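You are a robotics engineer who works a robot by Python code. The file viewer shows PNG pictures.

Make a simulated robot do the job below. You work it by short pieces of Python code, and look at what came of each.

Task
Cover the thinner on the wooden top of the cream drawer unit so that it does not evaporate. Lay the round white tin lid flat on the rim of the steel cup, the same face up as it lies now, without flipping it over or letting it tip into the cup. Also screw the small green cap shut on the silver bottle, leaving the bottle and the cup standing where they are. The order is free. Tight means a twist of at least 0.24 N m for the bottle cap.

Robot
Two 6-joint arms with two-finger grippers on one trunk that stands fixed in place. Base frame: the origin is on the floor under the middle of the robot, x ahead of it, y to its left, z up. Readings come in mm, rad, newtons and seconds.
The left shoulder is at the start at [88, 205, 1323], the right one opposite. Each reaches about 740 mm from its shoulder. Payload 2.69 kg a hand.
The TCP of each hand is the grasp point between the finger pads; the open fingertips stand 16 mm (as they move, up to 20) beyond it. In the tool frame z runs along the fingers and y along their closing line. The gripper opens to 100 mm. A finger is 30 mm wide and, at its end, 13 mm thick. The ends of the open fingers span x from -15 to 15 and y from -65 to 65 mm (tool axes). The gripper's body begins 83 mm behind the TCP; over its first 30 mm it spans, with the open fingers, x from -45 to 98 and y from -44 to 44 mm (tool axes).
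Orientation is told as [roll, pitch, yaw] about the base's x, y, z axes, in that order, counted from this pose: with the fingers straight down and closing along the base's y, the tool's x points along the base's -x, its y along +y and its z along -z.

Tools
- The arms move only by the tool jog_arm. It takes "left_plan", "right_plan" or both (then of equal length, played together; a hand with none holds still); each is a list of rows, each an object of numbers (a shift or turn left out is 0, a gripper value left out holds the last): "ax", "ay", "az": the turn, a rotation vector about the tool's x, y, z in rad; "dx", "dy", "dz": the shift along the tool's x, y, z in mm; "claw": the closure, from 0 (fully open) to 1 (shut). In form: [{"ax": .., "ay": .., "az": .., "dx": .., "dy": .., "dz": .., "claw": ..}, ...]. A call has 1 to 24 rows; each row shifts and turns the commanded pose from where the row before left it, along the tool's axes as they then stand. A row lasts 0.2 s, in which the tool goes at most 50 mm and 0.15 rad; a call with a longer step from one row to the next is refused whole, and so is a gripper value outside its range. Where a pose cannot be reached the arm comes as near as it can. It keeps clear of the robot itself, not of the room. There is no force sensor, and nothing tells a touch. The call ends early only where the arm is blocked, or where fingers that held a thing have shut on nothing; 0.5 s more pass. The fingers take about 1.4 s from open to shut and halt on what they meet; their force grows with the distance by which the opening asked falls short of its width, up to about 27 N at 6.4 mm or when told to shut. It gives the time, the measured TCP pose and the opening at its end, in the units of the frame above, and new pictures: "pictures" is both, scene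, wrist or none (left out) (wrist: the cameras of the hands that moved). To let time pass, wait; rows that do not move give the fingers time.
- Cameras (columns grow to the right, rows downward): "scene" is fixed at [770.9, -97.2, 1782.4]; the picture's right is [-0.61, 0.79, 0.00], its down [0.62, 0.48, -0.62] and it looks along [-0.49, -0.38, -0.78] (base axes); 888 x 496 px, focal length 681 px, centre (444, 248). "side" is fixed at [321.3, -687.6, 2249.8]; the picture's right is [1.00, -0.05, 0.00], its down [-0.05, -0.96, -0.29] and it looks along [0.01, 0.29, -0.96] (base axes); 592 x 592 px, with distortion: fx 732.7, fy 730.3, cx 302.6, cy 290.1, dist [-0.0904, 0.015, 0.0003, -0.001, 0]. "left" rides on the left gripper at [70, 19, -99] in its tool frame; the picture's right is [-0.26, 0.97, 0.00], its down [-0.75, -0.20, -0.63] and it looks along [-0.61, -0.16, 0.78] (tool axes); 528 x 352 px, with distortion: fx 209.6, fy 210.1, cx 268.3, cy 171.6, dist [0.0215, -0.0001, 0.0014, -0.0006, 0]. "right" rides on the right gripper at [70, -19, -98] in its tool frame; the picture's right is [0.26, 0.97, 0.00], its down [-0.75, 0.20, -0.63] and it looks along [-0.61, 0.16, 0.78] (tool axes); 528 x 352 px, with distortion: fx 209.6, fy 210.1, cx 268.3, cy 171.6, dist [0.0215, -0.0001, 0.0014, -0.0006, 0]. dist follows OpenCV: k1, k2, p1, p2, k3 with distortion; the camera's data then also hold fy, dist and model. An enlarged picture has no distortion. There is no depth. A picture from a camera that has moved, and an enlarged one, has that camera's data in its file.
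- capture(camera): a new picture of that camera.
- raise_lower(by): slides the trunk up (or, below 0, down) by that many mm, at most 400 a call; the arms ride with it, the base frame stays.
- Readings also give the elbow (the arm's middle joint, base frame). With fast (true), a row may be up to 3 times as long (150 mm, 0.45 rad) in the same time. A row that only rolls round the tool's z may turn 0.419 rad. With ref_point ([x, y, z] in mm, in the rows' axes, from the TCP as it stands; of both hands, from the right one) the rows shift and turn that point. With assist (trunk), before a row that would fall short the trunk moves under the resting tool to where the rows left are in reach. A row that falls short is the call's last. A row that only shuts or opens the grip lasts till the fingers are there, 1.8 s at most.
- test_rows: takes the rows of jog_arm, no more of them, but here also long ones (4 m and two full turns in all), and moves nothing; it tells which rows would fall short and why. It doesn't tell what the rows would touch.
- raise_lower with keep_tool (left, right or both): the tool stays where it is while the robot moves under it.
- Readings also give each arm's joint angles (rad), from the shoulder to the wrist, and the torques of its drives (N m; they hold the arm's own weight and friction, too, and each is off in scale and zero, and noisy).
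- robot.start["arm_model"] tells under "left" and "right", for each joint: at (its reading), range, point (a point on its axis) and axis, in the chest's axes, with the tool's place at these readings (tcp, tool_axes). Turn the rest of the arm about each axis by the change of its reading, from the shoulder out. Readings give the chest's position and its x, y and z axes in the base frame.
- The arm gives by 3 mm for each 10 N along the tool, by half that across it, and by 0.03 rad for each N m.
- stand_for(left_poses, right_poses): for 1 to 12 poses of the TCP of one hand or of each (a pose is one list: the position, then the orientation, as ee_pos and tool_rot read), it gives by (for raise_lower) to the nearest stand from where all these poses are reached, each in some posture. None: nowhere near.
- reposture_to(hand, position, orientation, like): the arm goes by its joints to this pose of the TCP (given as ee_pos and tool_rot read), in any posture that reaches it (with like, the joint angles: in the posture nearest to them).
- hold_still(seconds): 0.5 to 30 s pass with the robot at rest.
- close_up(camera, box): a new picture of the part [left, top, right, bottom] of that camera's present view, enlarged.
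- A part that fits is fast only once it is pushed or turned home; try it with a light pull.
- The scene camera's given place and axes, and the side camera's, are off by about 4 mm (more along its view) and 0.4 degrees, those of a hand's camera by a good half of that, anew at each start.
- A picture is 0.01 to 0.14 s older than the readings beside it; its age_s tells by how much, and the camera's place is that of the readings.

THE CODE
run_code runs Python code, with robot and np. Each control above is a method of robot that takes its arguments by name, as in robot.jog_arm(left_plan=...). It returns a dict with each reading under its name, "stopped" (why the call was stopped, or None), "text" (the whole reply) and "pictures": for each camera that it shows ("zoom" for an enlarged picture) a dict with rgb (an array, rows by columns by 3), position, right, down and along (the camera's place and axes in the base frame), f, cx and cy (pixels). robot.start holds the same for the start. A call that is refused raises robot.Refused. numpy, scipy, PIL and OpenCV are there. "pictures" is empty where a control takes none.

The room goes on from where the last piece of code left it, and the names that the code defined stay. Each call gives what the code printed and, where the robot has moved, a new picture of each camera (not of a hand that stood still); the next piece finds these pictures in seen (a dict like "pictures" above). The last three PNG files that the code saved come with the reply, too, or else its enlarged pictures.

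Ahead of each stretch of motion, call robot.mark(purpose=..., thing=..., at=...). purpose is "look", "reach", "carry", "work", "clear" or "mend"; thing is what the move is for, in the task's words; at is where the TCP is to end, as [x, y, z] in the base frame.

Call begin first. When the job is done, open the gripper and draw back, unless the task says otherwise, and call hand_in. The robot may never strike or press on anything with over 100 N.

Request:
begin()

```text
The code runs in /workdir/runs/start0.
t: 0.0
left_ee_pos: [530.9, -51.7, 1244.4]
left_tool_rot: [-0.002, -0.001, 0.0]
left_finger_gap: 99.9
left_joint angles: [1.819, -0.009, 0.0, 0.26, -2.751, 1.944, -2.67]
left_joint torques: [9.88, 5.57, 0.39, 3.44, 0.59, 0.01, 0.05]
left_elbow: [348.3, 94.2, 1385.9]
right_ee_pos: [259.8, -278.3, 1315.9]
right_tool_rot: [0.001, -0.002, 0.0]
right_finger_gap: 99.8
right_joint angles: [0.312, 2.396, 0.0, 2.04, -0.693, 1.51, -2.74]
right_joint torques: [4.84, 4.3, 0.61, -5.13, 0.89, 0.03, -0.03]
right_elbow: [58.9, -404.5, 1517.0]
trunk travel left (down, up): [-858.0, 82.0]
chest position: [-0.1, -0.6, 1300.2]
chest axes: [[1.0, 0.0, -0.0001], [0.0, 1.0, 0.0002], [0.0001, -0.0002, 1.0]]
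at 0 s; pictures: scene, right, left, side
```

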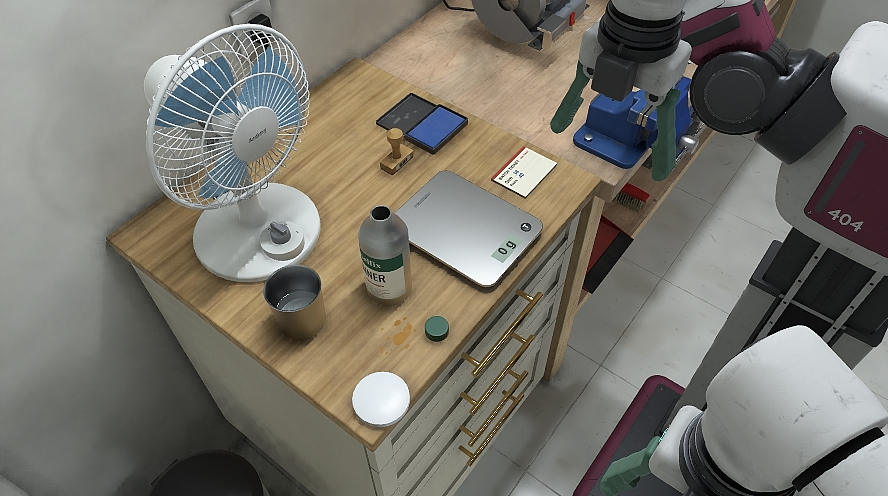

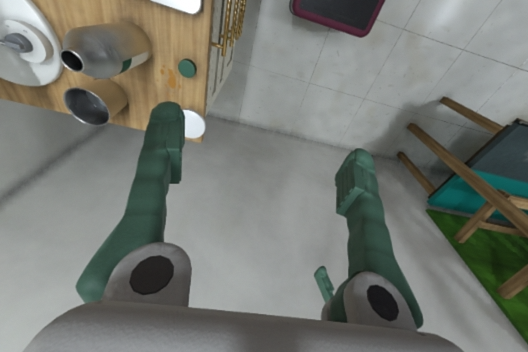

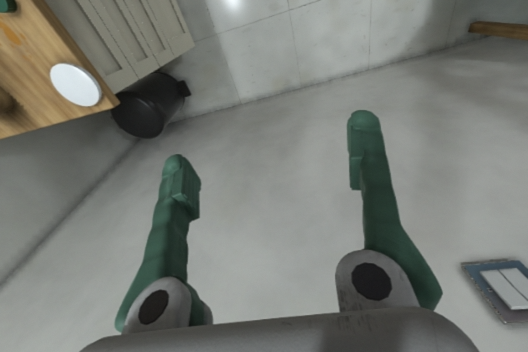

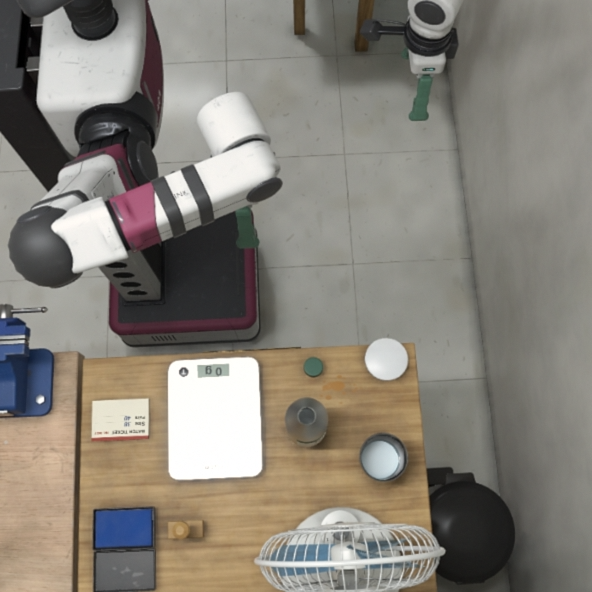

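```python
import pprint
S=robot.start
for k,v in S.items():
    if k not in('pictures','text'): print(k); pprint.pprint(v)
for k,v in S['pictures'].items(): print(k,{a:b for a,b in v.items() if a!='rgb'})
from PIL import Image
Z={}
def zoom(cam,box,name):
    r=robot.close_up(camera=cam,box=box)
    p=r['pictures']['zoom']; Z[name]=p
    Image.fromarray(p['rgb']).save(name+'.png')
    print(name,p['rgb'].shape,{a:b for a,b in p.items() if a!='rgb'})
    return p
zoom('scene',[250,190,470,440],'sc1')
zoom('side',[270,325,430,495],'sd1')
```

```text
stopped
None
t
0.0
left_ee_pos
[530.9, -51.7, 1244.4]
left_tool_rot
[-0.002, -0.001, 0.0]
left_finger_gap
99.9
left_joint angles
[1.819, -0.009, 0.0, 0.26, -2.751, 1.944, -2.67]
left_joint torques
[9.88, 5.57, 0.39, 3.44, 0.59, 0.01, 0.05]
left_elbow
[348.3, 94.2, 1385.9]
right_ee_pos
[259.8, -278.3, 1315.9]
right_tool_rot
[0.001, -0.002, 0.0]
right_finger_gap
99.8
right_joint angles
[0.312, 2.396, 0.0, 2.04, -0.693, 1.51, -2.74]
right_joint torques
[4.84, 4.3, 0.61, -5.13, 0.89, 0.03, -0.03]
right_elbow
[58.9, -404.5, 1517.0]
trunk travel left (down, up)
[-858.0, 82.0]
chest position
[-0.1, -0.6, 1300.2]
chest axes
[[1.0, 0.0, -0.0001], [0.0, 1.0, 0.0002], [0.0001, -0.0002, 1.0]]
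arm_model
{'left': {'at': [1.81916, -0.00925, 0.0, 0.25936, -2.75134, 1.94447, -2.67088],
          'axis': [[0.0, -0.9554, -0.2954],
                   [-0.2459, -0.2863, 0.926],
                   [0.0, 0.0, 0.0],
                   [-0.295, -0.888, -0.3529],
                   [-0.8293, 0.4214, -0.367],
                   [0.4533, 0.8914, -0.001],
                   [-0.0015, 0.0019, 1.0]],
          'point': [[69.8, 148.2, 0.0],
                    [88.2, 205.5, 22.6],
                    [167.9, 174.4, 34.2],
                    [347.0, 94.1, 86.7],
                    [422.6, 67.4, 90.6],
                    [529.5, -50.7, 149.4],
                    [529.6, -50.9, 94.4]],
          'range': [[-1.15192, 2.96706],
                    [-0.40143, 2.56563],
                    [0.0, 0.0],
                    [0.03491, 2.51327],
                    [-2.86234, 2.86234],
                    [-2.00713, 2.00713],
                    [-3.00197, 3.00197]],
          'slides': [False, False, False, False, False, False, False],
          'tcp': [529.8, -51.1, -55.6],
          'tool_axes': [[-1.0, -0.0003, -0.0015],
                        [-0.0003, 1.0, -0.0019],
                        [0.0015, -0.0019, -1.0]]},
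 'right': {'at': [0.31224, 2.39686, 0.0, 2.04012, -0.69272, 1.50919, -2.73982],
           'axis': [[0.0, -0.9553, 0.2957],
                    [-0.9516, -0.0908, -0.2936],
                    [0.0, 0.0, 0.0],
                    [-0.2657, 0.7231, 0.6376],
                    [0.9185, 0.3907, -0.0603],
                    [-0.3914, 0.9202, 0.0002],
                    [0.0011, 0.0007, -1.0]],
           'point': [[69.8, -147.8, 0.1],
                     [75.6, -211.8, 1.0],
                     [62.3, -270.9, 62.4],
                     [57.4, -406.2, 213.9],
                     [134.7, -392.5, 230.5],
                     [259.4, -277.6, 220.9],
                     [259.5, -277.6, 165.9]],
           'range': [[-1.15192, 2.96706],
                     [-0.40143, 2.56563],
                     [0.0, 0.0],
                     [0.03491, 2.51327],
                     [-2.86234, 2.86234],
                     [-2.00713, 2.00713],
                     [-3.00197, 3.00197]],
           'slides': [False, False, False, False, False, False, False],
           'tcp': [259.6, -277.5, 15.9],
           'tool_axes': [[-1.0, -0.0004, -0.0011],
                         [-0.0004, 1.0, 0.0007],
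                         [0.0011, 0.0007, -1.0]]}}
scene {'position': array([ 770.9,  -97.2, 1782.4]), 'right': array([-0.6111,  0.7916,  0.    ]), 'down': array([ 0.6197,  0.4784, -0.6222]), 'along': array([-0.4925, -0.3802, -0.7829]), 'f': 681.4, 'cx': 444.0, 'cy': 248.0, 'age_s': 0.032}
right {'position': array([ 190.7, -297.8, 1413.8]), 'right': array([-2.595e-01,  9.658e-01,  2.000e-04]), 'down': array([0.7502, 0.2013, 0.6298]), 'along': array([ 0.6083,  0.1636, -0.7767]), 'f': 209.6, 'cx': 268.3, 'cy': 171.6, 'fy': 210.1, 'dist': array([ 0.0215, -0.0001,  0.0014, -0.0006,  0.    ]), 'model': 'radial', 'age_s': 0.047}
left {'position': array([ 459.1,  -31.2, 1342.6]), 'right': array([ 2.585e-01,  9.661e-01, -9.000e-04]), 'down': array([ 0.7498, -0.2   ,  0.6308]), 'along': array([ 0.6092, -0.1637, -0.776 ]), 'f': 209.6, 'cx': 268.3, 'cy': 171.6, 'fy': 210.1, 'dist': array([ 0.0215, -0.0001,  0.0014, -0.0006,  0.    ]), 'model': 'radial', 'age_s': 0.045}
side {'position': array([ 321.3, -687.6, 2249.8]), 'right': array([ 0.9988, -0.0499,  0.    ]), 'down': array([-0.0478, -0.9566, -0.2876]), 'along': array([ 0.0143,  0.2873, -0.9577]), 'f': 732.7, 'cx': 302.6, 'cy': 290.1, 'fy': 730.3, 'dist': array([-0.0904,  0.015 ,  0.0003, -0.001 ,  0.    ]), 'model': 'radial', 'age_s': 0.028}
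sc1 (496, 888, 3) {'position': array([ 770.9,  -97.2, 1782.4]), 'right': array([-0.6111,  0.7916,  0.    ]), 'down': array([ 0.6197,  0.4784, -0.6222]), 'along': array([-0.4925, -0.3802, -0.7829]), 'f': 1351.8, 'cx': 610.7, 'cy': 115.1, 'age_s': 0.032}
sd1 (592, 592, 3) {'position': array([ 321.3, -687.6, 2249.8]), 'right': array([ 0.9988, -0.0499,  0.    ]), 'down': array([-0.0478, -0.9566, -0.2876]), 'along': array([ 0.0143,  0.2873, -0.9577]), 'f': 2513.6, 'cx': 131.2, 'cy': -120.3, 'age_s': 0.028}
at 0 s; pictures: sc1.png, sd1.png
```

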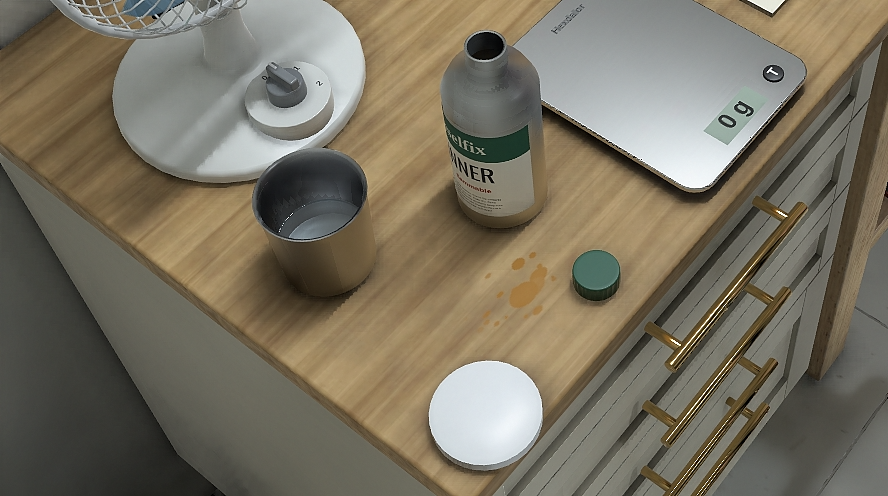

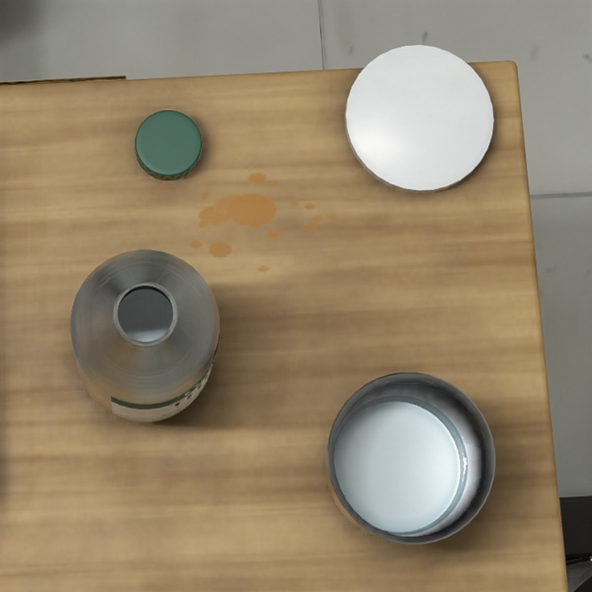

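```python
zoom('scene',[330,360,450,440],'sc_lid')
zoom('scene',[330,195,450,315],'sc_bot')
zoom('scene',[400,300,480,355],'sc_cap')
```

```text
sc_lid (496, 888, 3) {'position': array([ 770.9,  -97.2, 1782.4]), 'right': array([-0.6111,  0.7916,  0.    ]), 'down': array([ 0.6197,  0.4784, -0.6222]), 'along': array([-0.4925, -0.3802, -0.7829]), 'f': 4224.5, 'cx': 778.8, 'cy': -694.4, 'age_s': 0.032}
sc_bot (496, 888, 3) {'position': array([ 770.9,  -97.2, 1782.4]), 'right': array([-0.6111,  0.7916,  0.    ]), 'down': array([ 0.6197,  0.4784, -0.6222]), 'along': array([-0.4925, -0.3802, -0.7829]), 'f': 2816.3, 'cx': 667.2, 'cy': 219.1, 'age_s': 0.032}
sc_cap (496, 888, 3) {'position': array([ 770.9,  -97.2, 1782.4]), 'right': array([-0.6111,  0.7916,  0.    ]), 'down': array([ 0.6197,  0.4784, -0.6222]), 'along': array([-0.4925, -0.3802, -0.7829]), 'f': 6144.8, 'cx': 480.1, 'cy': -468.9, 'age_s': 0.032}
at 0 s; pictures: sc_lid.png, sc_bot.png, sc_cap.png
```

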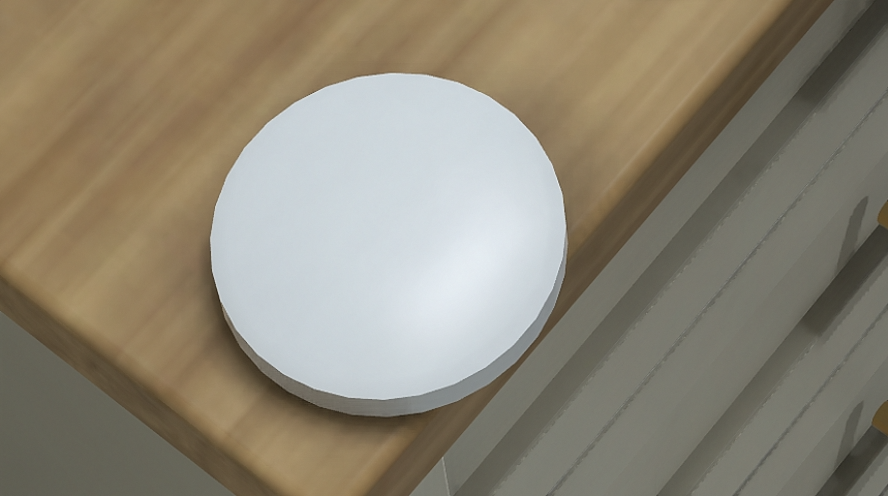

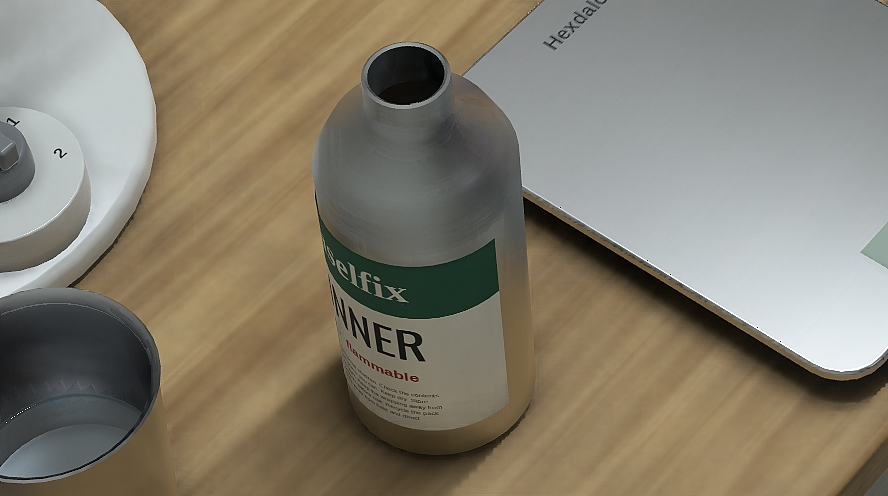

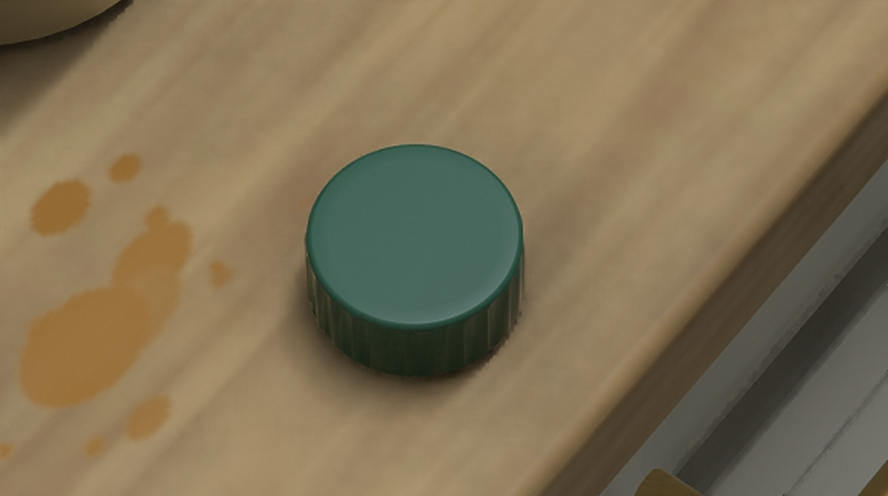

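```python
zoom('scene',[240,255,350,345],'sc_cup')
zoom('left',[20,45,140,125],'l_lid')
zoom('right',[40,0,250,150],'r_all')
```

```text
sc_cup (496, 888, 3) {'position': array([ 770.9,  -97.2, 1782.4]), 'right': array([-0.6111,  0.7916,  0.    ]), 'down': array([ 0.6197,  0.4784, -0.6222]), 'along': array([-0.4925, -0.3802, -0.7829]), 'f': 3755.1, 'cx': 1265.2, 'cy': -38.6, 'age_s': 0.032}
l_lid (354, 528, 3) {'position': array([ 459.1,  -31.2, 1342.6]), 'right': array([ 2.585e-01,  9.661e-01, -9.000e-04]), 'down': array([ 0.7498, -0.2   ,  0.6308]), 'along': array([ 0.6092, -0.1637, -0.776 ]), 'f': 937.5, 'cx': 1085.4, 'cy': 557.8, 'age_s': 0.045}
r_all (354, 528, 3) {'position': array([ 190.7, -297.8, 1413.8]), 'right': array([-2.595e-01,  9.658e-01,  2.000e-04]), 'down': array([0.7502, 0.2013, 0.6298]), 'along': array([ 0.6083,  0.1636, -0.7767]), 'f': 501.4, 'cx': 551.6, 'cy': 405.2, 'age_s': 0.047}
at 0 s; pictures: sc_cup.png, l_lid.png, r_all.png
```

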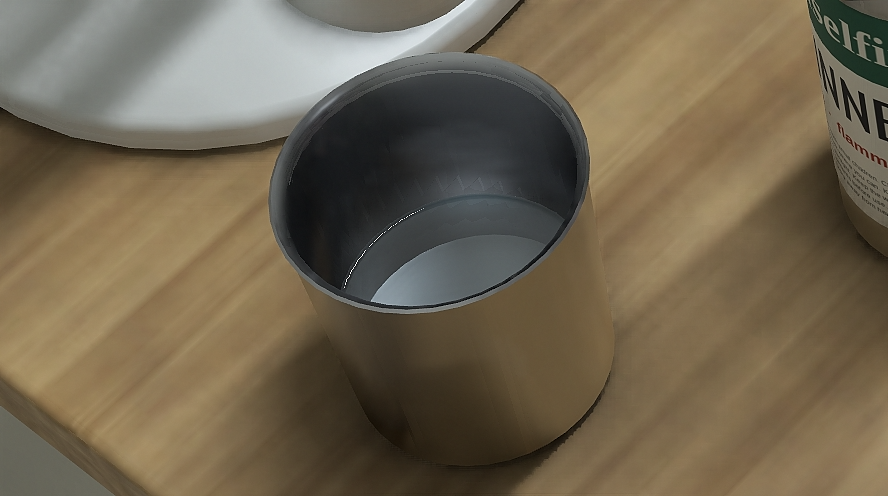

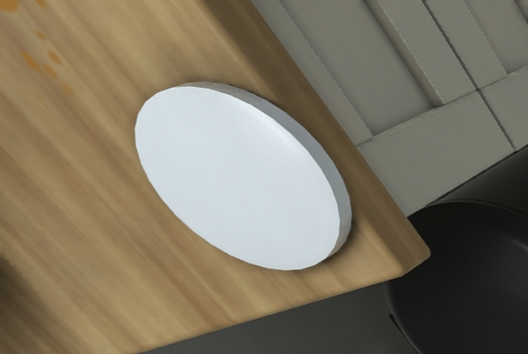

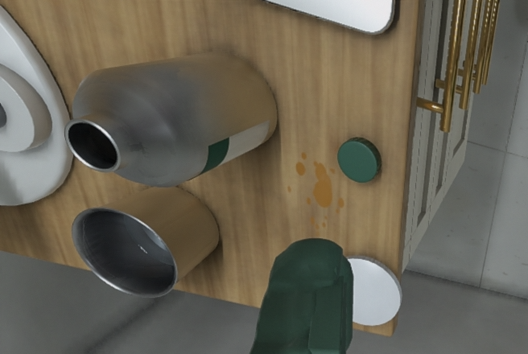

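```python
import cv2
from scipy.optimize import least_squares
from scipy.spatial.transform import Rotation as Rot
np.set_printoptions(precision=3,suppress=True,linewidth=150)
def KD(p):
    K=np.array([[p['f'],0,p['cx']],[0,p.get('fy',p['f']),p['cy']],[0,0,1.]]); return K,np.array(p.get('dist',np.zeros(5)),float)
def ray(p,u,v):
    K,D=KD(p)
    x,y=cv2.undistortPoints(np.array([[[u,v]]],float),K,D)[0,0]
    d=x*np.array(p['right'])+y*np.array(p['down'])+np.array(p['along'])
    return np.array(p['position'],float),d/np.linalg.norm(d)
def proj(p,X):
    K,D=KD(p)
    X=np.atleast_2d(X).astype(float)-p['position']
    C=np.c_[X@p['right'],X@p['down'],X@p['along']]
    return cv2.projectPoints(C,np.zeros(3),np.zeros(3),K,D)[0][:,0]
def tri(obs):
    A=np.zeros((3,3));b=np.zeros(3);rs=[]
    for p,u,v in obs:
        o,d=ray(p,u,v);M=np.eye(3)-np.outer(d,d);A+=M;b+=M@o;rs.append((o,M))
    X=np.linalg.solve(A,b)
    return X,[round(float(np.linalg.norm(M@(X-o))),1) for o,M in rs]
def onz(p,u,v,z):
    o,d=ray(p,u,v);return o+d*(z-o[2])/d[2]
print('lid',tri([(Z['sc_lid'],388,236),(Z['sd1'],420,118),(Z['l_lid'],237,178)]))
print('lid',tri([(Z['sc_lid'],388,236),(Z['l_lid'],237,178)]))
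print('lid',tri([(Z['sc_lid'],388,236),(Z['sd1'],420,118)]))
print('cap',tri([(Z['sc_cap'],415,235),(Z['sd1'],168.5,143),(Z['r_all'],357.5,161)]))
print('cap',tri([(Z['sc_cap'],415,235),(Z['r_all'],357.5,161)]))
print('mouth',tri([(Z['sc_bot'],406,75),(Z['sd1'],145.5,314.5),(Z['r_all'],93,146)]))
print('mouth',tri([(Z['sc_bot'],406,75),(Z['r_all'],93,146)]))
print('cup',tri([(Z['sc_cup'],430,182),(Z['sd1'],411,458),(Z['r_all'],125,252)]))
print('corner',tri([(Z['sc1'],476,506),(Z['sd1'],516,62),(Z['l_lid'],405,274),(Z['r_all'],391,335)]))
print('stain',tri([(Z['sc_cap'],60,207),(Z['sd1'],220,249.5),(Z['r_all'],300.5,169)]))
print('stain2',tri([(Z['sc_cap'],149,417),(Z['sd1'],258,178),(Z['r_all'],341,202.5)]))
```

```text
lid (array([ 489.036, -427.571,  914.506]), [2.1, 1.7, 0.8])
lid (array([ 488.995, -424.625,  918.198]), [0.6, 0.6])
lid (array([ 489.043, -427.381,  912.487]), [1.7, 1.7])
cap (array([ 350.743, -437.055,  916.338]), [1.6, 3.3, 3.3])
cap (array([ 348.799, -438.385,  913.774]), [1.6, 1.6])
mouth (array([ 332.355, -546.933, 1077.843]), [1.1, 2.7, 2.8])
mouth (array([ 330.689, -548.358, 1076.205]), [1.4, 1.4])
cup (array([ 459.234, -613.117,  984.766]), [1.6, 3.9, 4.4])
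corner (array([ 543.63 , -397.21 ,  899.798]), [7.2, 3.5, 4.8, 5.7])
stain (array([ 375.981, -493.272,  902.427]), [1.6, 2.8, 2.9])
stain2 (array([ 398.307, -455.837,  902.172]), [1.9, 3.3, 3.3])
at 0 s; pictures: none, as the robot has not moved
```

```python
zoom('scene',[530,0,730,190],'sc_grip')
zoom('right',[110,80,400,260],'r_fing')
zoom('side',[350,0,480,130],'sd_lgrip')
```

```text
sc_grip (496, 888, 3) {'position': array([ 770.9,  -97.2, 1782.4]), 'right': array([-0.611,  0.792,  0.   ]), 'down': array([ 0.62 ,  0.478, -0.622]), 'along': array([-0.492, -0.38 , -0.783]), 'f': 1778.7, 'cx': -41.6, 'cy': 647.4, 'age_s': 0.032}
r_fing (354, 528, 3) {'position': array([ 190.7, -297.8, 1413.8]), 'right': array([-0.26 ,  0.966,  0.   ]), 'down': array([0.75 , 0.201, 0.63 ]), 'along': array([ 0.608,  0.164, -0.777]), 'f': 385.5, 'cx': 287.3, 'cy': 180.2, 'age_s': 0.047}
sd_lgrip (592, 592, 3) {'position': array([ 321.3, -687.6, 2249.8]), 'right': array([ 0.999, -0.05 ,  0.   ]), 'down': array([-0.048, -0.957, -0.288]), 'along': array([ 0.014,  0.287, -0.958]), 'f': 3196.3, 'cx': -203.6, 'cy': 1296.2, 'age_s': 0.028}
at 0 s; pictures: sc_grip.png, r_fing.png, sd_lgrip.png
```

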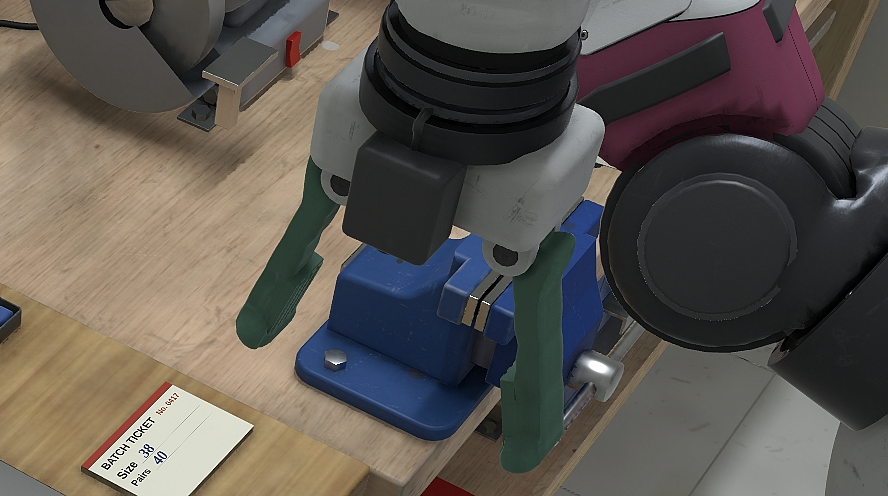

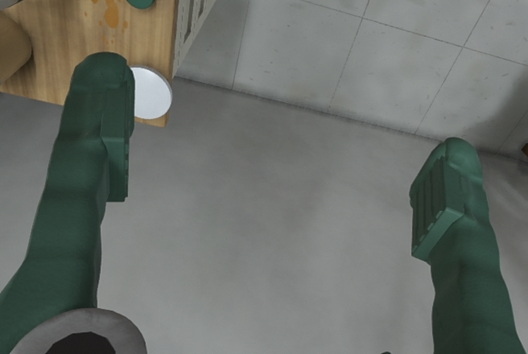

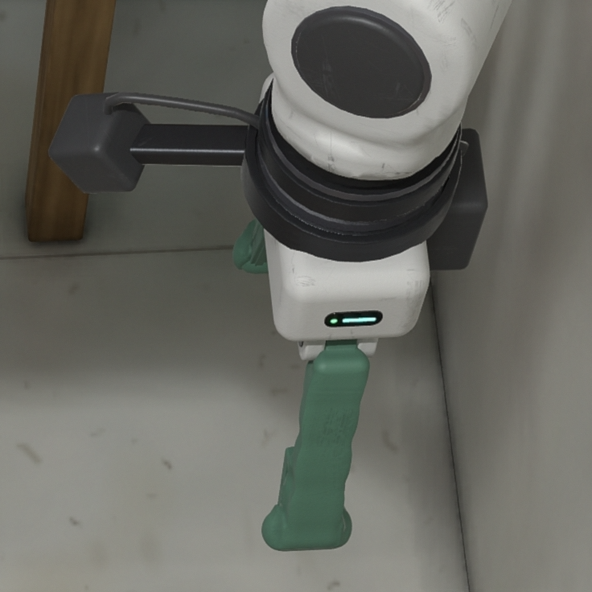

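```python
R0=np.diag([-1.,1,-1])
def Rt(rpy): return Rot.from_euler('xyz',rpy).as_matrix()@R0
def rpy_of(R): return Rot.from_matrix(R@R0.T).as_euler('xyz')
AM=S['arm_model']
def fk(q,hand='right',chest=np.array([-0.1,-0.6,1300.2]),pts=False):
    m=AM[hand];R=np.eye(3);t=np.zeros(3);P=[];A=[]
    for i in range(7):
        a=np.array(m['axis'][i]);p=np.array(m['point'][i])
        P.append(R@p+t+chest);A.append(R@a)
        if i==2: continue
        Ri=Rot.from_rotvec(a/np.linalg.norm(a)*(q[i]-m['at'][i])).as_matrix()
        t=t+R@(p-Ri@p);R=R@Ri
    X=R@np.array(m['tcp'])+t+chest;T=R@np.array(m['tool_axes']).T
    return (X,T,np.array(P),np.array(A)) if pts else (X,T)
idx=[0,1,3,4,5,6]
def ik(X,T,q0,hand='right',chest=np.array([-0.1,-0.6,1300.2])):
    rg=np.array(AM[hand]['range'])[idx]
    def f(x):
        q=np.zeros(7);q[idx]=x;a,b=fk(q,hand,chest)
        return np.r_[a-X,200*Rot.from_matrix(b@T.T).as_rotvec()]
    r=least_squares(f,np.clip(np.array(q0)[idx],rg[:,0]+1e-4,rg[:,1]-1e-4),bounds=(rg[:,0],rg[:,1]))
    q=np.zeros(7);q[idx]=r.x
    return q,np.linalg.norm(r.fun)
q0=np.array(S['right_joint angles'])
print(fk(q0))
D=np.radians
for dz in (0,-100,-200,-300):
    ch=np.array([-0.1,-0.6,1300.2+dz]);print('trunk',dz)
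    q=q0
    for n,X,rpy in [('capup',[350,-438,1100],[0,0,0]),('cap',[350,-438,922],[0,0,0]),('botup',[331,-548,1120],[0,0,0]),('bot',[331,-548,1080],[0,0,0]),
                ('lid',[489,-426,920],[0,D(-15),D(-80)]),('cupup',[459,-613,1030],[0,D(-15),D(-80)]),('cup',[459,-613,1005],[0,D(-15),D(-80)]),('cup10',[459,-613,1005],[0,D(-10),D(-70)]),('cup0',[459,-613,1005],[0,0,D(-70)])]:
        q,e=ik(np.array(X,float),Rt(rpy),q,chest=ch);print('  ',n,q,round(e,1))
for z in (960,1020):
  for yaw in (-60,-75,-90):
    print(robot.stand_for(left_poses=[[331,-540,z,0,D(-88),D(yaw)]])['text'])
```

```text
(array([ 259.408, -278.206, 1315.994]), array([[-1.   , -0.001,  0.   ],
       [-0.001,  1.   ,  0.001],
       [-0.   ,  0.001, -1.   ]]))
trunk 0
   capup [ 0.183  1.425  0.     1.647 -1.704  1.754 -3.002] 2.8
   cap [ 0.009  1.001  0.     1.609 -2.207  1.561 -3.002] 30.5
   botup [-0.119  1.745  0.     1.546 -1.57   1.431 -3.002] 58.8
   bot [-0.181  1.676  0.     1.567 -1.638  1.346 -3.002] 56.4
   lid [ 0.532  0.677  0.     1.075 -2.769  1.599 -1.913] 0.0
   cupup [ 0.742  1.083  0.     0.531 -2.53   1.453 -2.404] 0.0
   cup [ 0.743  1.048  0.     0.454 -2.544  1.372 -2.423] 0.0
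   cup10 [ 0.94   1.053  0.     0.066 -2.548  1.248 -2.788] 0.2
   cup0 [ 0.931  1.075  0.     0.051 -2.469  1.33  -2.835] 22.6
trunk -100
   capup [ 0.41   1.556  0.     1.577 -1.562  1.961 -3.002] 1.9
   cap [ 0.091  1.245  0.     1.655 -1.911  1.673 -3.002] 10.5
   botup [ 0.197  1.789  0.     1.451 -1.531  1.776 -3.002] 69.3
   bot [ 0.058  1.781  0.     1.492 -1.534  1.635 -3.002] 65.0
   lid [ 0.61   0.809  0.     1.28  -2.651  1.883 -1.871] 0.0
   cupup [ 0.876  1.194  0.     0.633 -2.552  1.695 -2.418] 0.0
   cup [ 0.825  1.172  0.     0.631 -2.532  1.642 -2.403] 0.0
   cup10 [ 0.912  1.176  0.     0.449 -2.513  1.612 -2.673] 0.0
   cup0 [ 1.135  1.175  0.     0.075 -2.615  1.548 -2.833] 15.7
trunk -200
   capup [ 0.546  1.747  0.     1.515 -1.385  2.007 -3.002] 25.5
   cap [ 0.217  1.469  0.     1.639 -1.656  1.783 -3.002] 1.9
   botup [ 0.492  1.84   0.     1.357 -1.508  2.007 -3.002] 82.0
   bot [ 0.418  1.792  0.     1.388 -1.544  1.971 -3.002] 76.1
   lid [ 0.727  0.963  0.     1.34  -2.476  2.007 -1.855] 18.1
   cupup [ 1.212  1.239  0.     0.499 -2.779  1.84  -2.547] 0.0
   cup [ 1.103  1.236  0.     0.56  -2.694  1.818 -2.504] 0.0
   cup10 [ 1.254  1.235  0.     0.308 -2.752  1.748 -2.773] 0.0
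   cup0 [ 1.373  1.246  0.     0.106 -2.796  1.727 -2.838] 21.1
trunk -300
   capup [ 0.314  2.212  0.     1.435 -0.986  1.778 -3.002] 64.7
   cap [ 0.467  1.576  0.     1.557 -1.542  2.007 -3.002] 3.3
   botup [ 0.602  1.988  0.     1.283 -1.393  2.007 -3.002] 109.5
   bot [ 0.557  1.934  0.     1.315 -1.434  2.007 -3.002] 96.4
   lid [ 0.82   1.147  0.     1.377 -2.248  2.007 -1.829] 51.5
   cupup [ 1.402  1.296  0.     0.578 -2.862  1.976 -2.6  ] 24.6
   cup [ 1.371  1.279  0.     0.538 -2.862  1.942 -2.594] 16.0
   cup10 [ 1.444  1.288  0.     0.41  -2.862  1.913 -2.797] 20.0
   cup0 [ 1.509  1.3    0.     0.286 -2.862  1.929 -2.82 ] 40.2
by: None
by: None
by: None
by: None
by: None
by: None
at 0 s; pictures: scene, side
```

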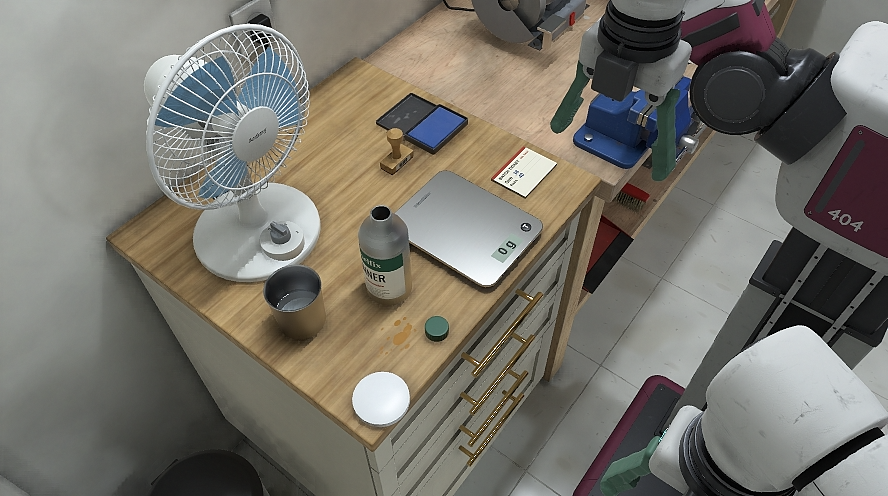

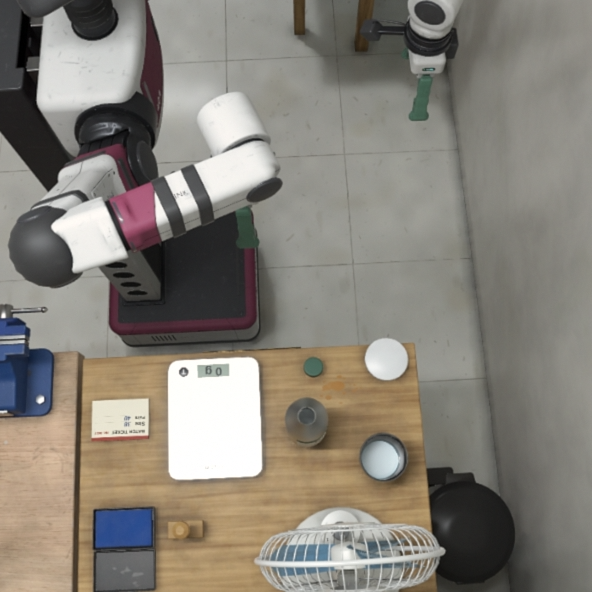

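```python
from scipy.ndimage import map_coordinates,gaussian_filter
def zq(cam,box,name):
    p=robot.close_up(camera=cam,box=[int(b) for b in box])['pictures']['zoom'];Z[name]=p;return p
def circ(c,r,n=120,a0=0,a1=360,N=None):
    a=D(np.linspace(a0,a1,n,endpoint=False));P=r*np.c_[np.cos(a),np.sin(a),0*a]
    if N is not None: P=P@N.T
    return np.array(c,float)+P
def edges_el(p,el,w=6,n=120,sign=0,sig=1.0,arc=None):
    # el: array of pixel points (closed curve); returns strongest edge along normals
    im=gaussian_filter(p['rgb'].astype(float),(sig,sig,0));t=np.gradient(el,axis=0);nr=np.c_[t[:,1],-t[:,0]];nr/=np.linalg.norm(nr,axis=1)[:,None]
    if np.mean(np.sum(nr*(el-el.mean(0)),1))<0: nr=-nr
    s=np.arange(-w,w+.01,.25);out=[];st=[]
    for e,m in zip(el,nr):
        P=e+s[:,None]*m-0.5
        v=np.stack([map_coordinates(im[...,k],[P[:,1],P[:,0]],order=1,mode='nearest') for k in range(3)],1)
        g=np.gradient(v,axis=0)*4
        g=np.linalg.norm(g,axis=1) if np.isscalar(sign) and sign==0 else (g.sum(1)*sign if np.isscalar(sign) else g@np.array(sign))
        g=gaussian_filter(g,2);k=g.argmax();out.append(e+s[k]*m);st.append(g[k] if 0<k<len(s)-1 else 0)
    return np.array(out),np.array(st)
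def onzs(p,uv,z): return np.array([onz(p,u,v,z) for u,v in uv])
def fitc(P):
    c=P[:,:2].mean(0);r=least_squares(lambda x:np.linalg.norm(P[:,:2]-x[:2],axis=1)-x[2],[*c,np.linalg.norm(P[:,:2]-c,axis=1).mean()],loss='cauchy',f_scale=0.25)
    return r.x,np.median(abs(r.fun))
def show(p,curves,name,dots=[],k=1):
    im=cv2.resize(p['rgb'],None,fx=k,fy=k,interpolation=cv2.INTER_CUBIC)
    for c in curves:
        for u,v in proj(p,c): cv2.circle(im,(int(u*k),int(v*k)),1,(255,0,0),-1)
    for d in dots:
        for u,v in d: cv2.circle(im,(int(u*k),int(v*k)),1,(0,255,0),-1)
    if name: Image.fromarray(im).save(name+'.png')
    return im
E={}
def meas(name,key,pts,z,w=4,sign=0,a0=0,a1=360):
    p=Z[name];x,_=fitc(onzs(p,pts,z))
    for ww in (w,max(2,w/2)):
        e,st=edges_el(p,proj(p,circ([x[0],x[1],z],x[2],90,a0,a1)),ww,sign=sign);e=e[st>1.5]
        x,res=fitc(onzs(p,e,z))
    E[(name,key)]=e;print(name,key,x,round(res,2),len(e));return x
zq('side',[355,325,420,390],'sd_lid');zq('side',[285,337,345,397],'sd_cap');zq('side',[275,390,339,454],'sd_bot');zq('side',[350,424,416,490],'sd_cup')
Image.fromarray(np.vstack([np.hstack([Z['sd_lid']['rgb'],Z['sd_cap']['rgb']]),np.hstack([Z['sd_bot']['rgb'],Z['sd_cup']['rgb']])])).save('m.png')
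```

```text
at 0 s; pictures: m.png
```

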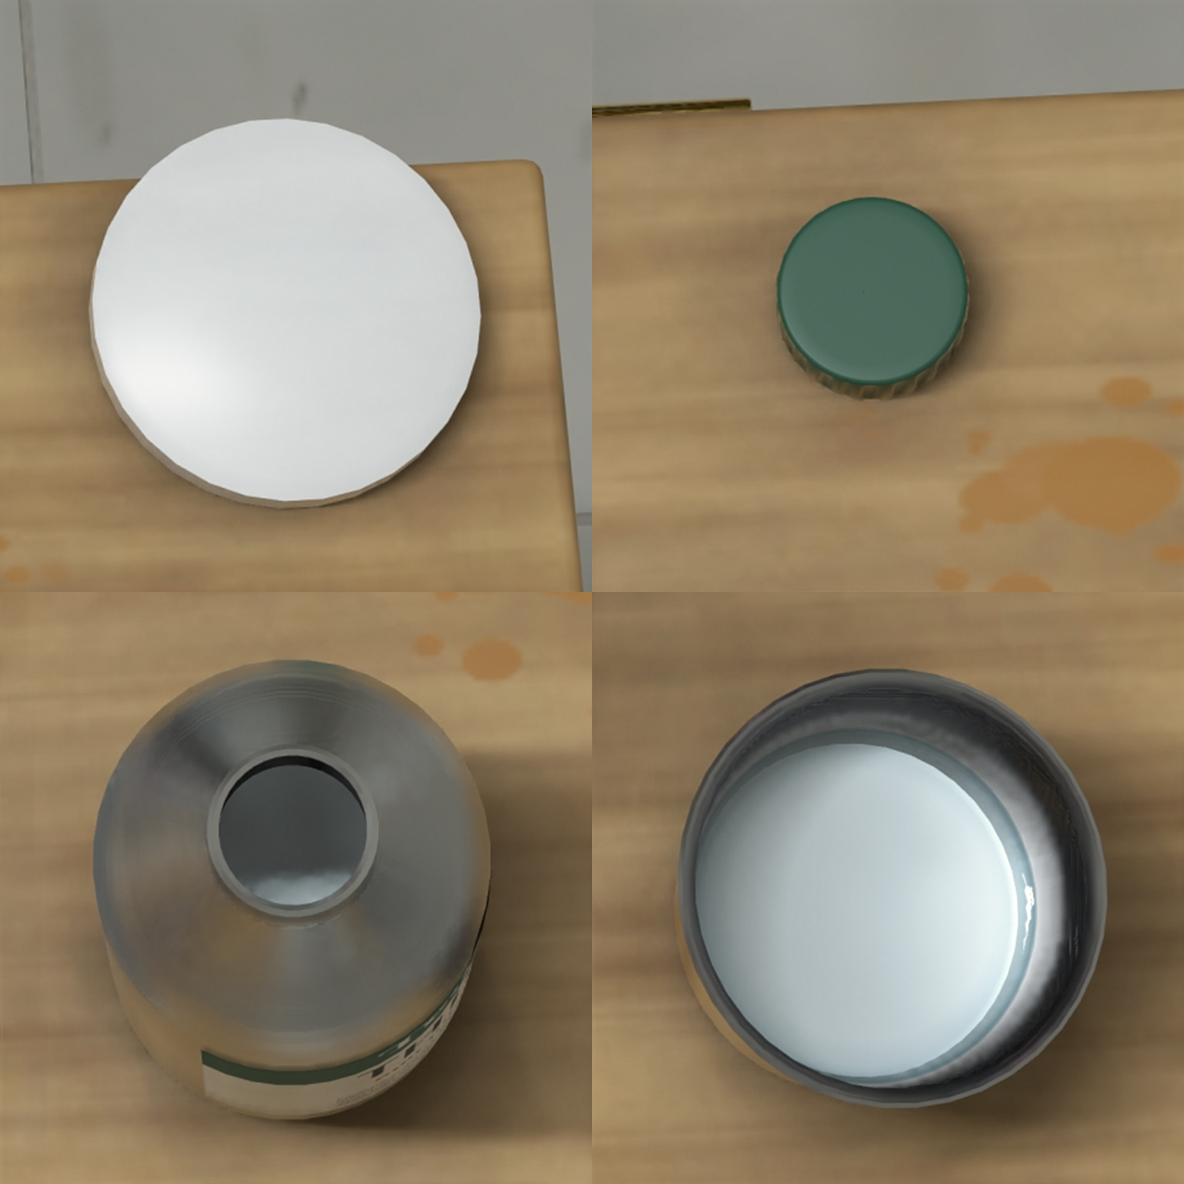

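```python
meas('sd_lid','lid',[(93,300),(481,316),(285,119),(287,501)],911,sign=-1)
meas('sc_lid','lid',[(211,240),(566,225),(395,72),(385,399)],911,sign=-1)
meas('l_lid','lid',[(136,128),(180,86),(290,270),(339,222),(280,128)],911,sign=-1)
meas('sd_cap','cap',[(186,290),(376,290),(281,197),(281,385)],916)
meas('sc_cap','cap',[(307,235),(523,235),(415,144),(415,329)],916)
meas('r_all','cap',[(338,158),(377,163),(355,139),(360,183)],916,w=2)
meas('sd_bot','mouth',[(219,238),(367,238),(293,164),(293,313)],1077,sign=1)
meas('sc_bot','mouth',[(367,76),(445,74),(406,46),(406,104)],1077,sign=1,w=3)
meas('r_all','mouth',[(69,135),(117,155),(85,122),(102,169)],1077,sign=1,w=3)
meas('sd_cup','cup',[(87,290),(514,300),(296,77),(302,516)],985)
meas('sc_cup','cup',[(269,200),(590,160),(450,52),(405,314)],985)
meas('r_all','cup',[(72,230),(177,272),(98,207),(148,297)],985,w=2)
# heights from the side walls in the scene camera
def hgt(p,top,bot,z):
    T=onz(p,*top,z);o,d=ray(p,*bot)
    s=np.linalg.norm((T-o)[:2])/np.linalg.norm(d[:2]);return z-(o+s*d)[2]
def botz(p,c,r,pt):
    from scipy.optimize import brentq
    return brentq(lambda z:np.linalg.norm(onz(p,*pt,z)[:2]-np.array(c))-r,880,915)
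x,_=fitc(onzs(Z['sc_lid'],E['sc_lid','lid'],911));print('lid bottom',botz(Z['sc_lid'],x[:2],x[2],(390,416.5)))
x,_=fitc(onzs(Z['l_lid'],E['l_lid','lid'],911));print('lid bottom',botz(Z['l_lid'],x[:2],x[2],(352,215)))
x,_=fitc(onzs(Z['sc_cap'],E['sc_cap','cap'],916));print('cap bottom',botz(Z['sc_cap'],x[:2],x[2]+.4,(416,377)))
ims=[cv2.resize(show(Z[n],[],None,[E[n,k]]),(444,300)) for n,k in E]
Image.fromarray(np.vstack([np.hstack(ims[i:i+3]) for i in range(0,12,3)])).save('m.png')
```

```text
sd_lid lid [ 490.478 -427.686   39.829] 0.06 90
sc_lid lid [ 486.443 -427.481   39.747] 0.05 90
l_lid lid [ 491.501 -432.505   39.909] 0.07 90
sd_cap cap [ 353.933 -435.507   17.552] 0.07 72
sc_cap cap [ 350.099 -435.678   17.908] 0.04 59
r_all cap [ 349.577 -439.619   17.718] 0.1 87
sd_bot mouth [ 334.88  -545.675   12.897] 0.01 68
sc_bot mouth [ 331.929 -546.171   12.984] 0.06 89
r_all mouth [ 330.765 -549.482   12.778] 0.08 90
sd_cup cup [ 462.791 -611.134   41.336] 0.03 90
sc_cup cup [ 458.826 -611.766   41.312] 0.07 87
r_all cup [ 459.009 -615.943   41.28 ] 0.21 41
lid bottom 901.8443226776768
lid bottom 901.8118378026461
cap bottom 901.666031732373
at 0 s; pictures: m.png
```

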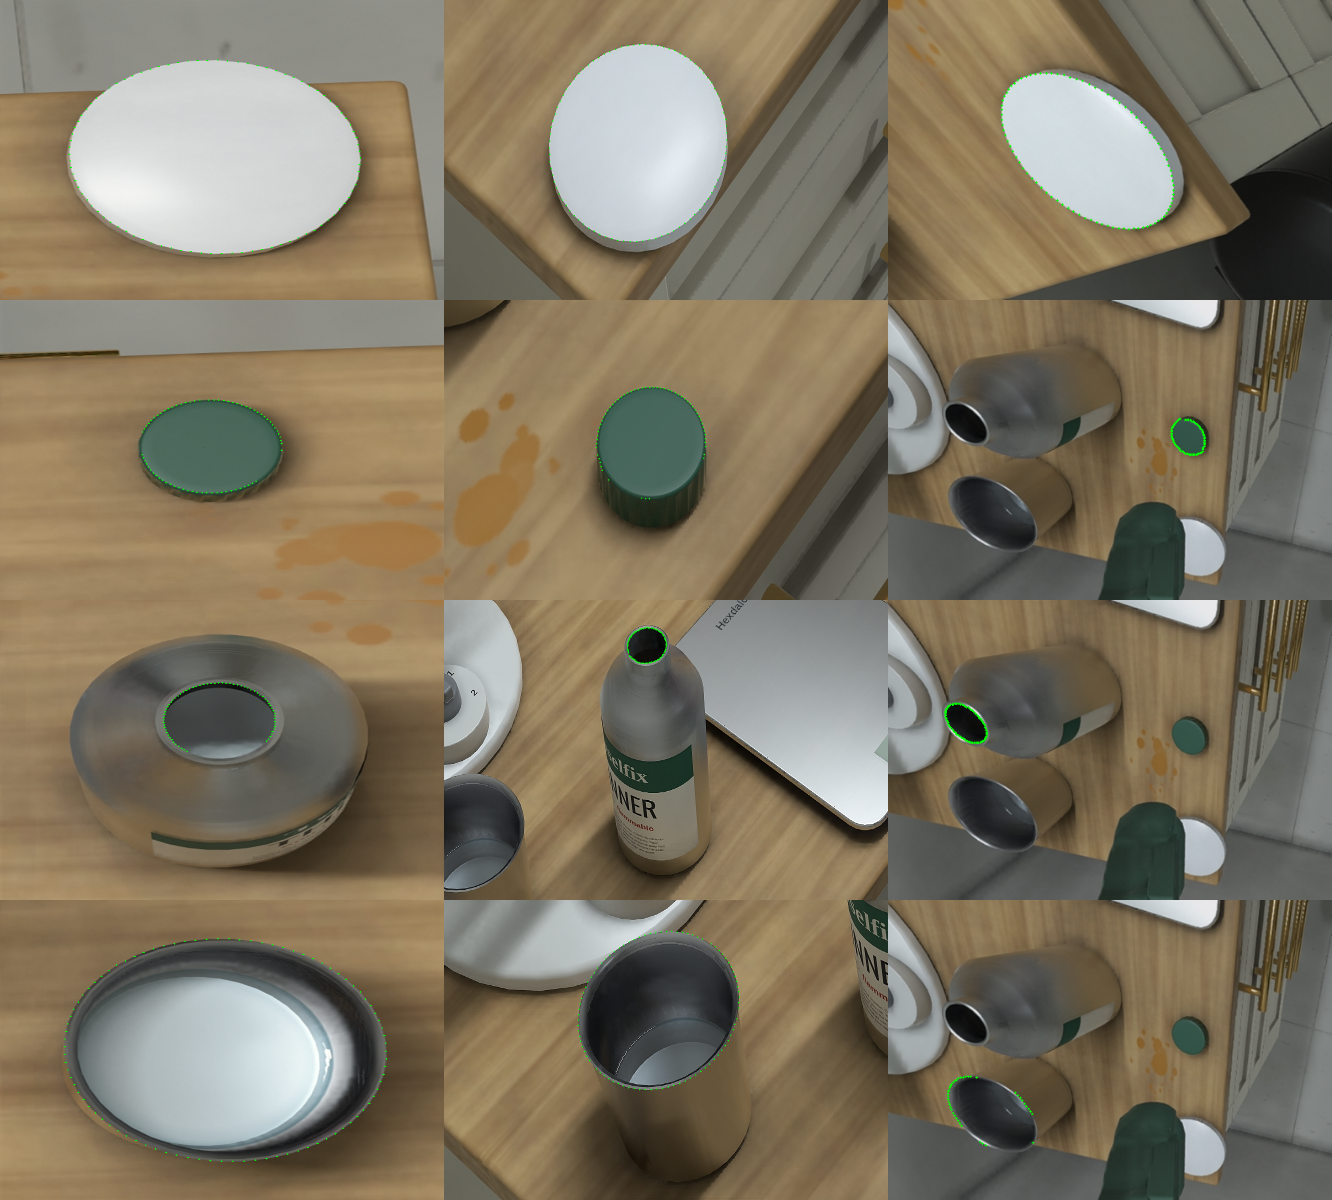

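```python
from scipy.spatial.transform import Slerp
CMD={'X':np.array([259.7,-278.2,1316.0]),'R':Rt([0,0,0]),'claw':0.}
LOG=[]
def rows_of(poses,claws=None):
    X,R=CMD['X'],CMD['R'];rows=[]
    for i,(X2,R2) in enumerate(poses):
        d=R.T@(X2-X);a=Rot.from_matrix(R.T@R2).as_rotvec()
        row=dict(zip(['dx','dy','dz','ax','ay','az'],[round(float(v),5) for v in (*d,*a)]))
        if claws is not None: row['claw']=float(claws[i])
        rows.append(row);X,R=X2,R2
    return rows
def ease(n,k=0.3):
    t=(np.arange(n)+.5)/n;v=np.minimum(1,np.minimum(t,1-t)/k+0.1);return np.cumsum(v)/v.sum()
def bez(ctrl,R2,n,k=0.3,rend=1.0):
    from math import comb
    P=np.array([CMD['X']]+[np.array(c,float) for c in ctrl]);m=len(P)-1;t=np.linspace(0,1,400)
    C=sum(comb(m,i)*((1-t)**(m-i)*t**i)[:,None]*P[i] for i in range(m+1))
    L=np.r_[0,np.cumsum(np.linalg.norm(np.diff(C,axis=0),axis=1))]+1e-9*t;L/=L[-1]
    sl=Slerp([0,1],Rot.from_matrix([CMD['R'],R2]))
    return [(np.array([np.interp(s,L,C[:,j]) for j in range(3)]),sl(min(1,s/rend)).as_matrix()) for s in ease(n,k)]
def rep(r):
    q=np.array(r['right_joint angles']);X,T=fk(q,chest=np.array(r['chest position']))
    print('t',r['t'],'stop',r['stopped'],'pos',r['right_ee_pos'],'rot',r['right_tool_rot'],'gap',r['right_finger_gap'])
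    print('   cmd',CMD['X'],rpy_of(CMD['R']),'fk',X,rpy_of(T),'chest',r['chest position'])
    print('   q',q,'tau',r['right_joint torques'])
def go(poses,claws=None,**kw):
    global last
    r=robot.jog_arm(right_plan=rows_of(poses,claws),**kw)
    CMD['X'],CMD['R']=poses[-1]
    if claws is not None: CMD['claw']=claws[-1]
    last=r;LOG.append((dict(CMD),r));rep(r)
    if r['stopped']: print(r['text'])
    return r
def grip(c): return go([(CMD['X'],CMD['R'])],[c])
def test(poses): print(robot.test_rows(right_plan=rows_of(poses))['text'])
def segd(a,b,c,d):
    s=np.linspace(0,1,30)[:,None];A=a+s*(b-a);B=np.array(c)+s*(np.array(d)-np.array(c))
    return np.linalg.norm(A[:,None]-B[None],axis=2).min()
def sim(poses,q,step=2):
    for i,(X,R) in enumerate(poses):
        q,e=ik(X,R,q);_,_,P,_=fk(q,pts=True)
        if i%step==0 or i==len(poses)-1: print(X.round(0),q.round(2),round(e,1),'elb',P[3].round(0),'forearm-bottle',round(segd(P[3],P[5],[332,-547,900],[332,-547,1077])),'hand-bottle',round(segd(X,P[5],[332,-547,900],[332,-547,1077])))
    return q
Rc=Rt([0,0,D(-35)])
p1=bez([[330,-390,1230],[350,-436,1120],[350,-436,975]],Rc,15,rend=0.7)
q=sim(p1,q0);test(p1)
q=sim([(np.array([350,-436,922.]),Rc),(np.array([332,-547,1110.]),Rc),(np.array([332,-547,1080.]),Rc)],q,1)
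```

```text
[ 263. -284. 1312.] [ 0.3   2.38  0.    2.03 -0.72  1.51 -2.72] 0.0 elb [  61. -411. 1510.] forearm-bottle 509 hand-bottle 360
[ 280. -310. 1289.] [ 0.24  2.26  0.    1.99 -0.84  1.52 -2.65] 0.0 elb [  75. -433. 1487.] forearm-bottle 474 hand-bottle 322
[ 305. -353. 1244.] [ 0.11  2.11  0.    1.91 -1.02  1.5  -2.58] 0.0 elb [  92. -458. 1451.] forearm-bottle 416 hand-bottle 257
[ 326. -390. 1187.] [-0.16  2.11  0.    1.82 -1.07  1.29 -2.58] 0.0 elb [ 105. -460. 1444.] forearm-bottle 352 hand-bottle 192
[ 340. -416. 1122.] [-0.57  2.26  0.    1.73 -0.92  0.93 -2.63] 0.0 elb [ 141. -444. 1455.] forearm-bottle 282 hand-bottle 139
[ 348. -431. 1053.] [-0.96  2.42  0.    1.67 -0.6   0.58 -2.84] 0.0 elb [ 193. -425. 1441.] forearm-bottle 215 hand-bottle 117
[ 350. -436.  998.] [-1.15  2.51  0.    1.7  -0.39  0.37 -3.  ] 13.3 elb [ 220. -417. 1422.] forearm-bottle 181 hand-bottle 113
[ 350. -436.  975.] [-1.15  2.49  0.    1.73 -0.43  0.31 -2.97] 33.4 elb [ 217. -420. 1421.] forearm-bottle 180 hand-bottle 112
right hand would fall short: row 13, 14, 15 (row 13: joint 1, 6 at its end (1 is at the shoulder); short by 20.0 mm and 0.0 rad; another posture of the arm reaches the last pose; with assist the robot looks for a place from which the rows are in reach)
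[ 350. -436.  922.] [-1.15  2.48  0.    1.78 -0.58  0.23 -2.83] 82.0 elb [ 213. -423. 1421.] forearm-bottle 183 hand-bottle 112
[ 332. -547. 1110.] [-0.71  2.09  0.    1.31 -0.84  1.03 -3.  ] 7.9 elb [ 120. -470. 1416.] forearm-bottle 240 hand-bottle 33
[ 332. -547. 1080.] [-0.85  2.14  0.    1.37 -0.77  0.88 -3.  ] 14.5 elb [ 131. -467. 1417.] forearm-bottle 212 hand-bottle 3
at 0 s; pictures: scene, side
```

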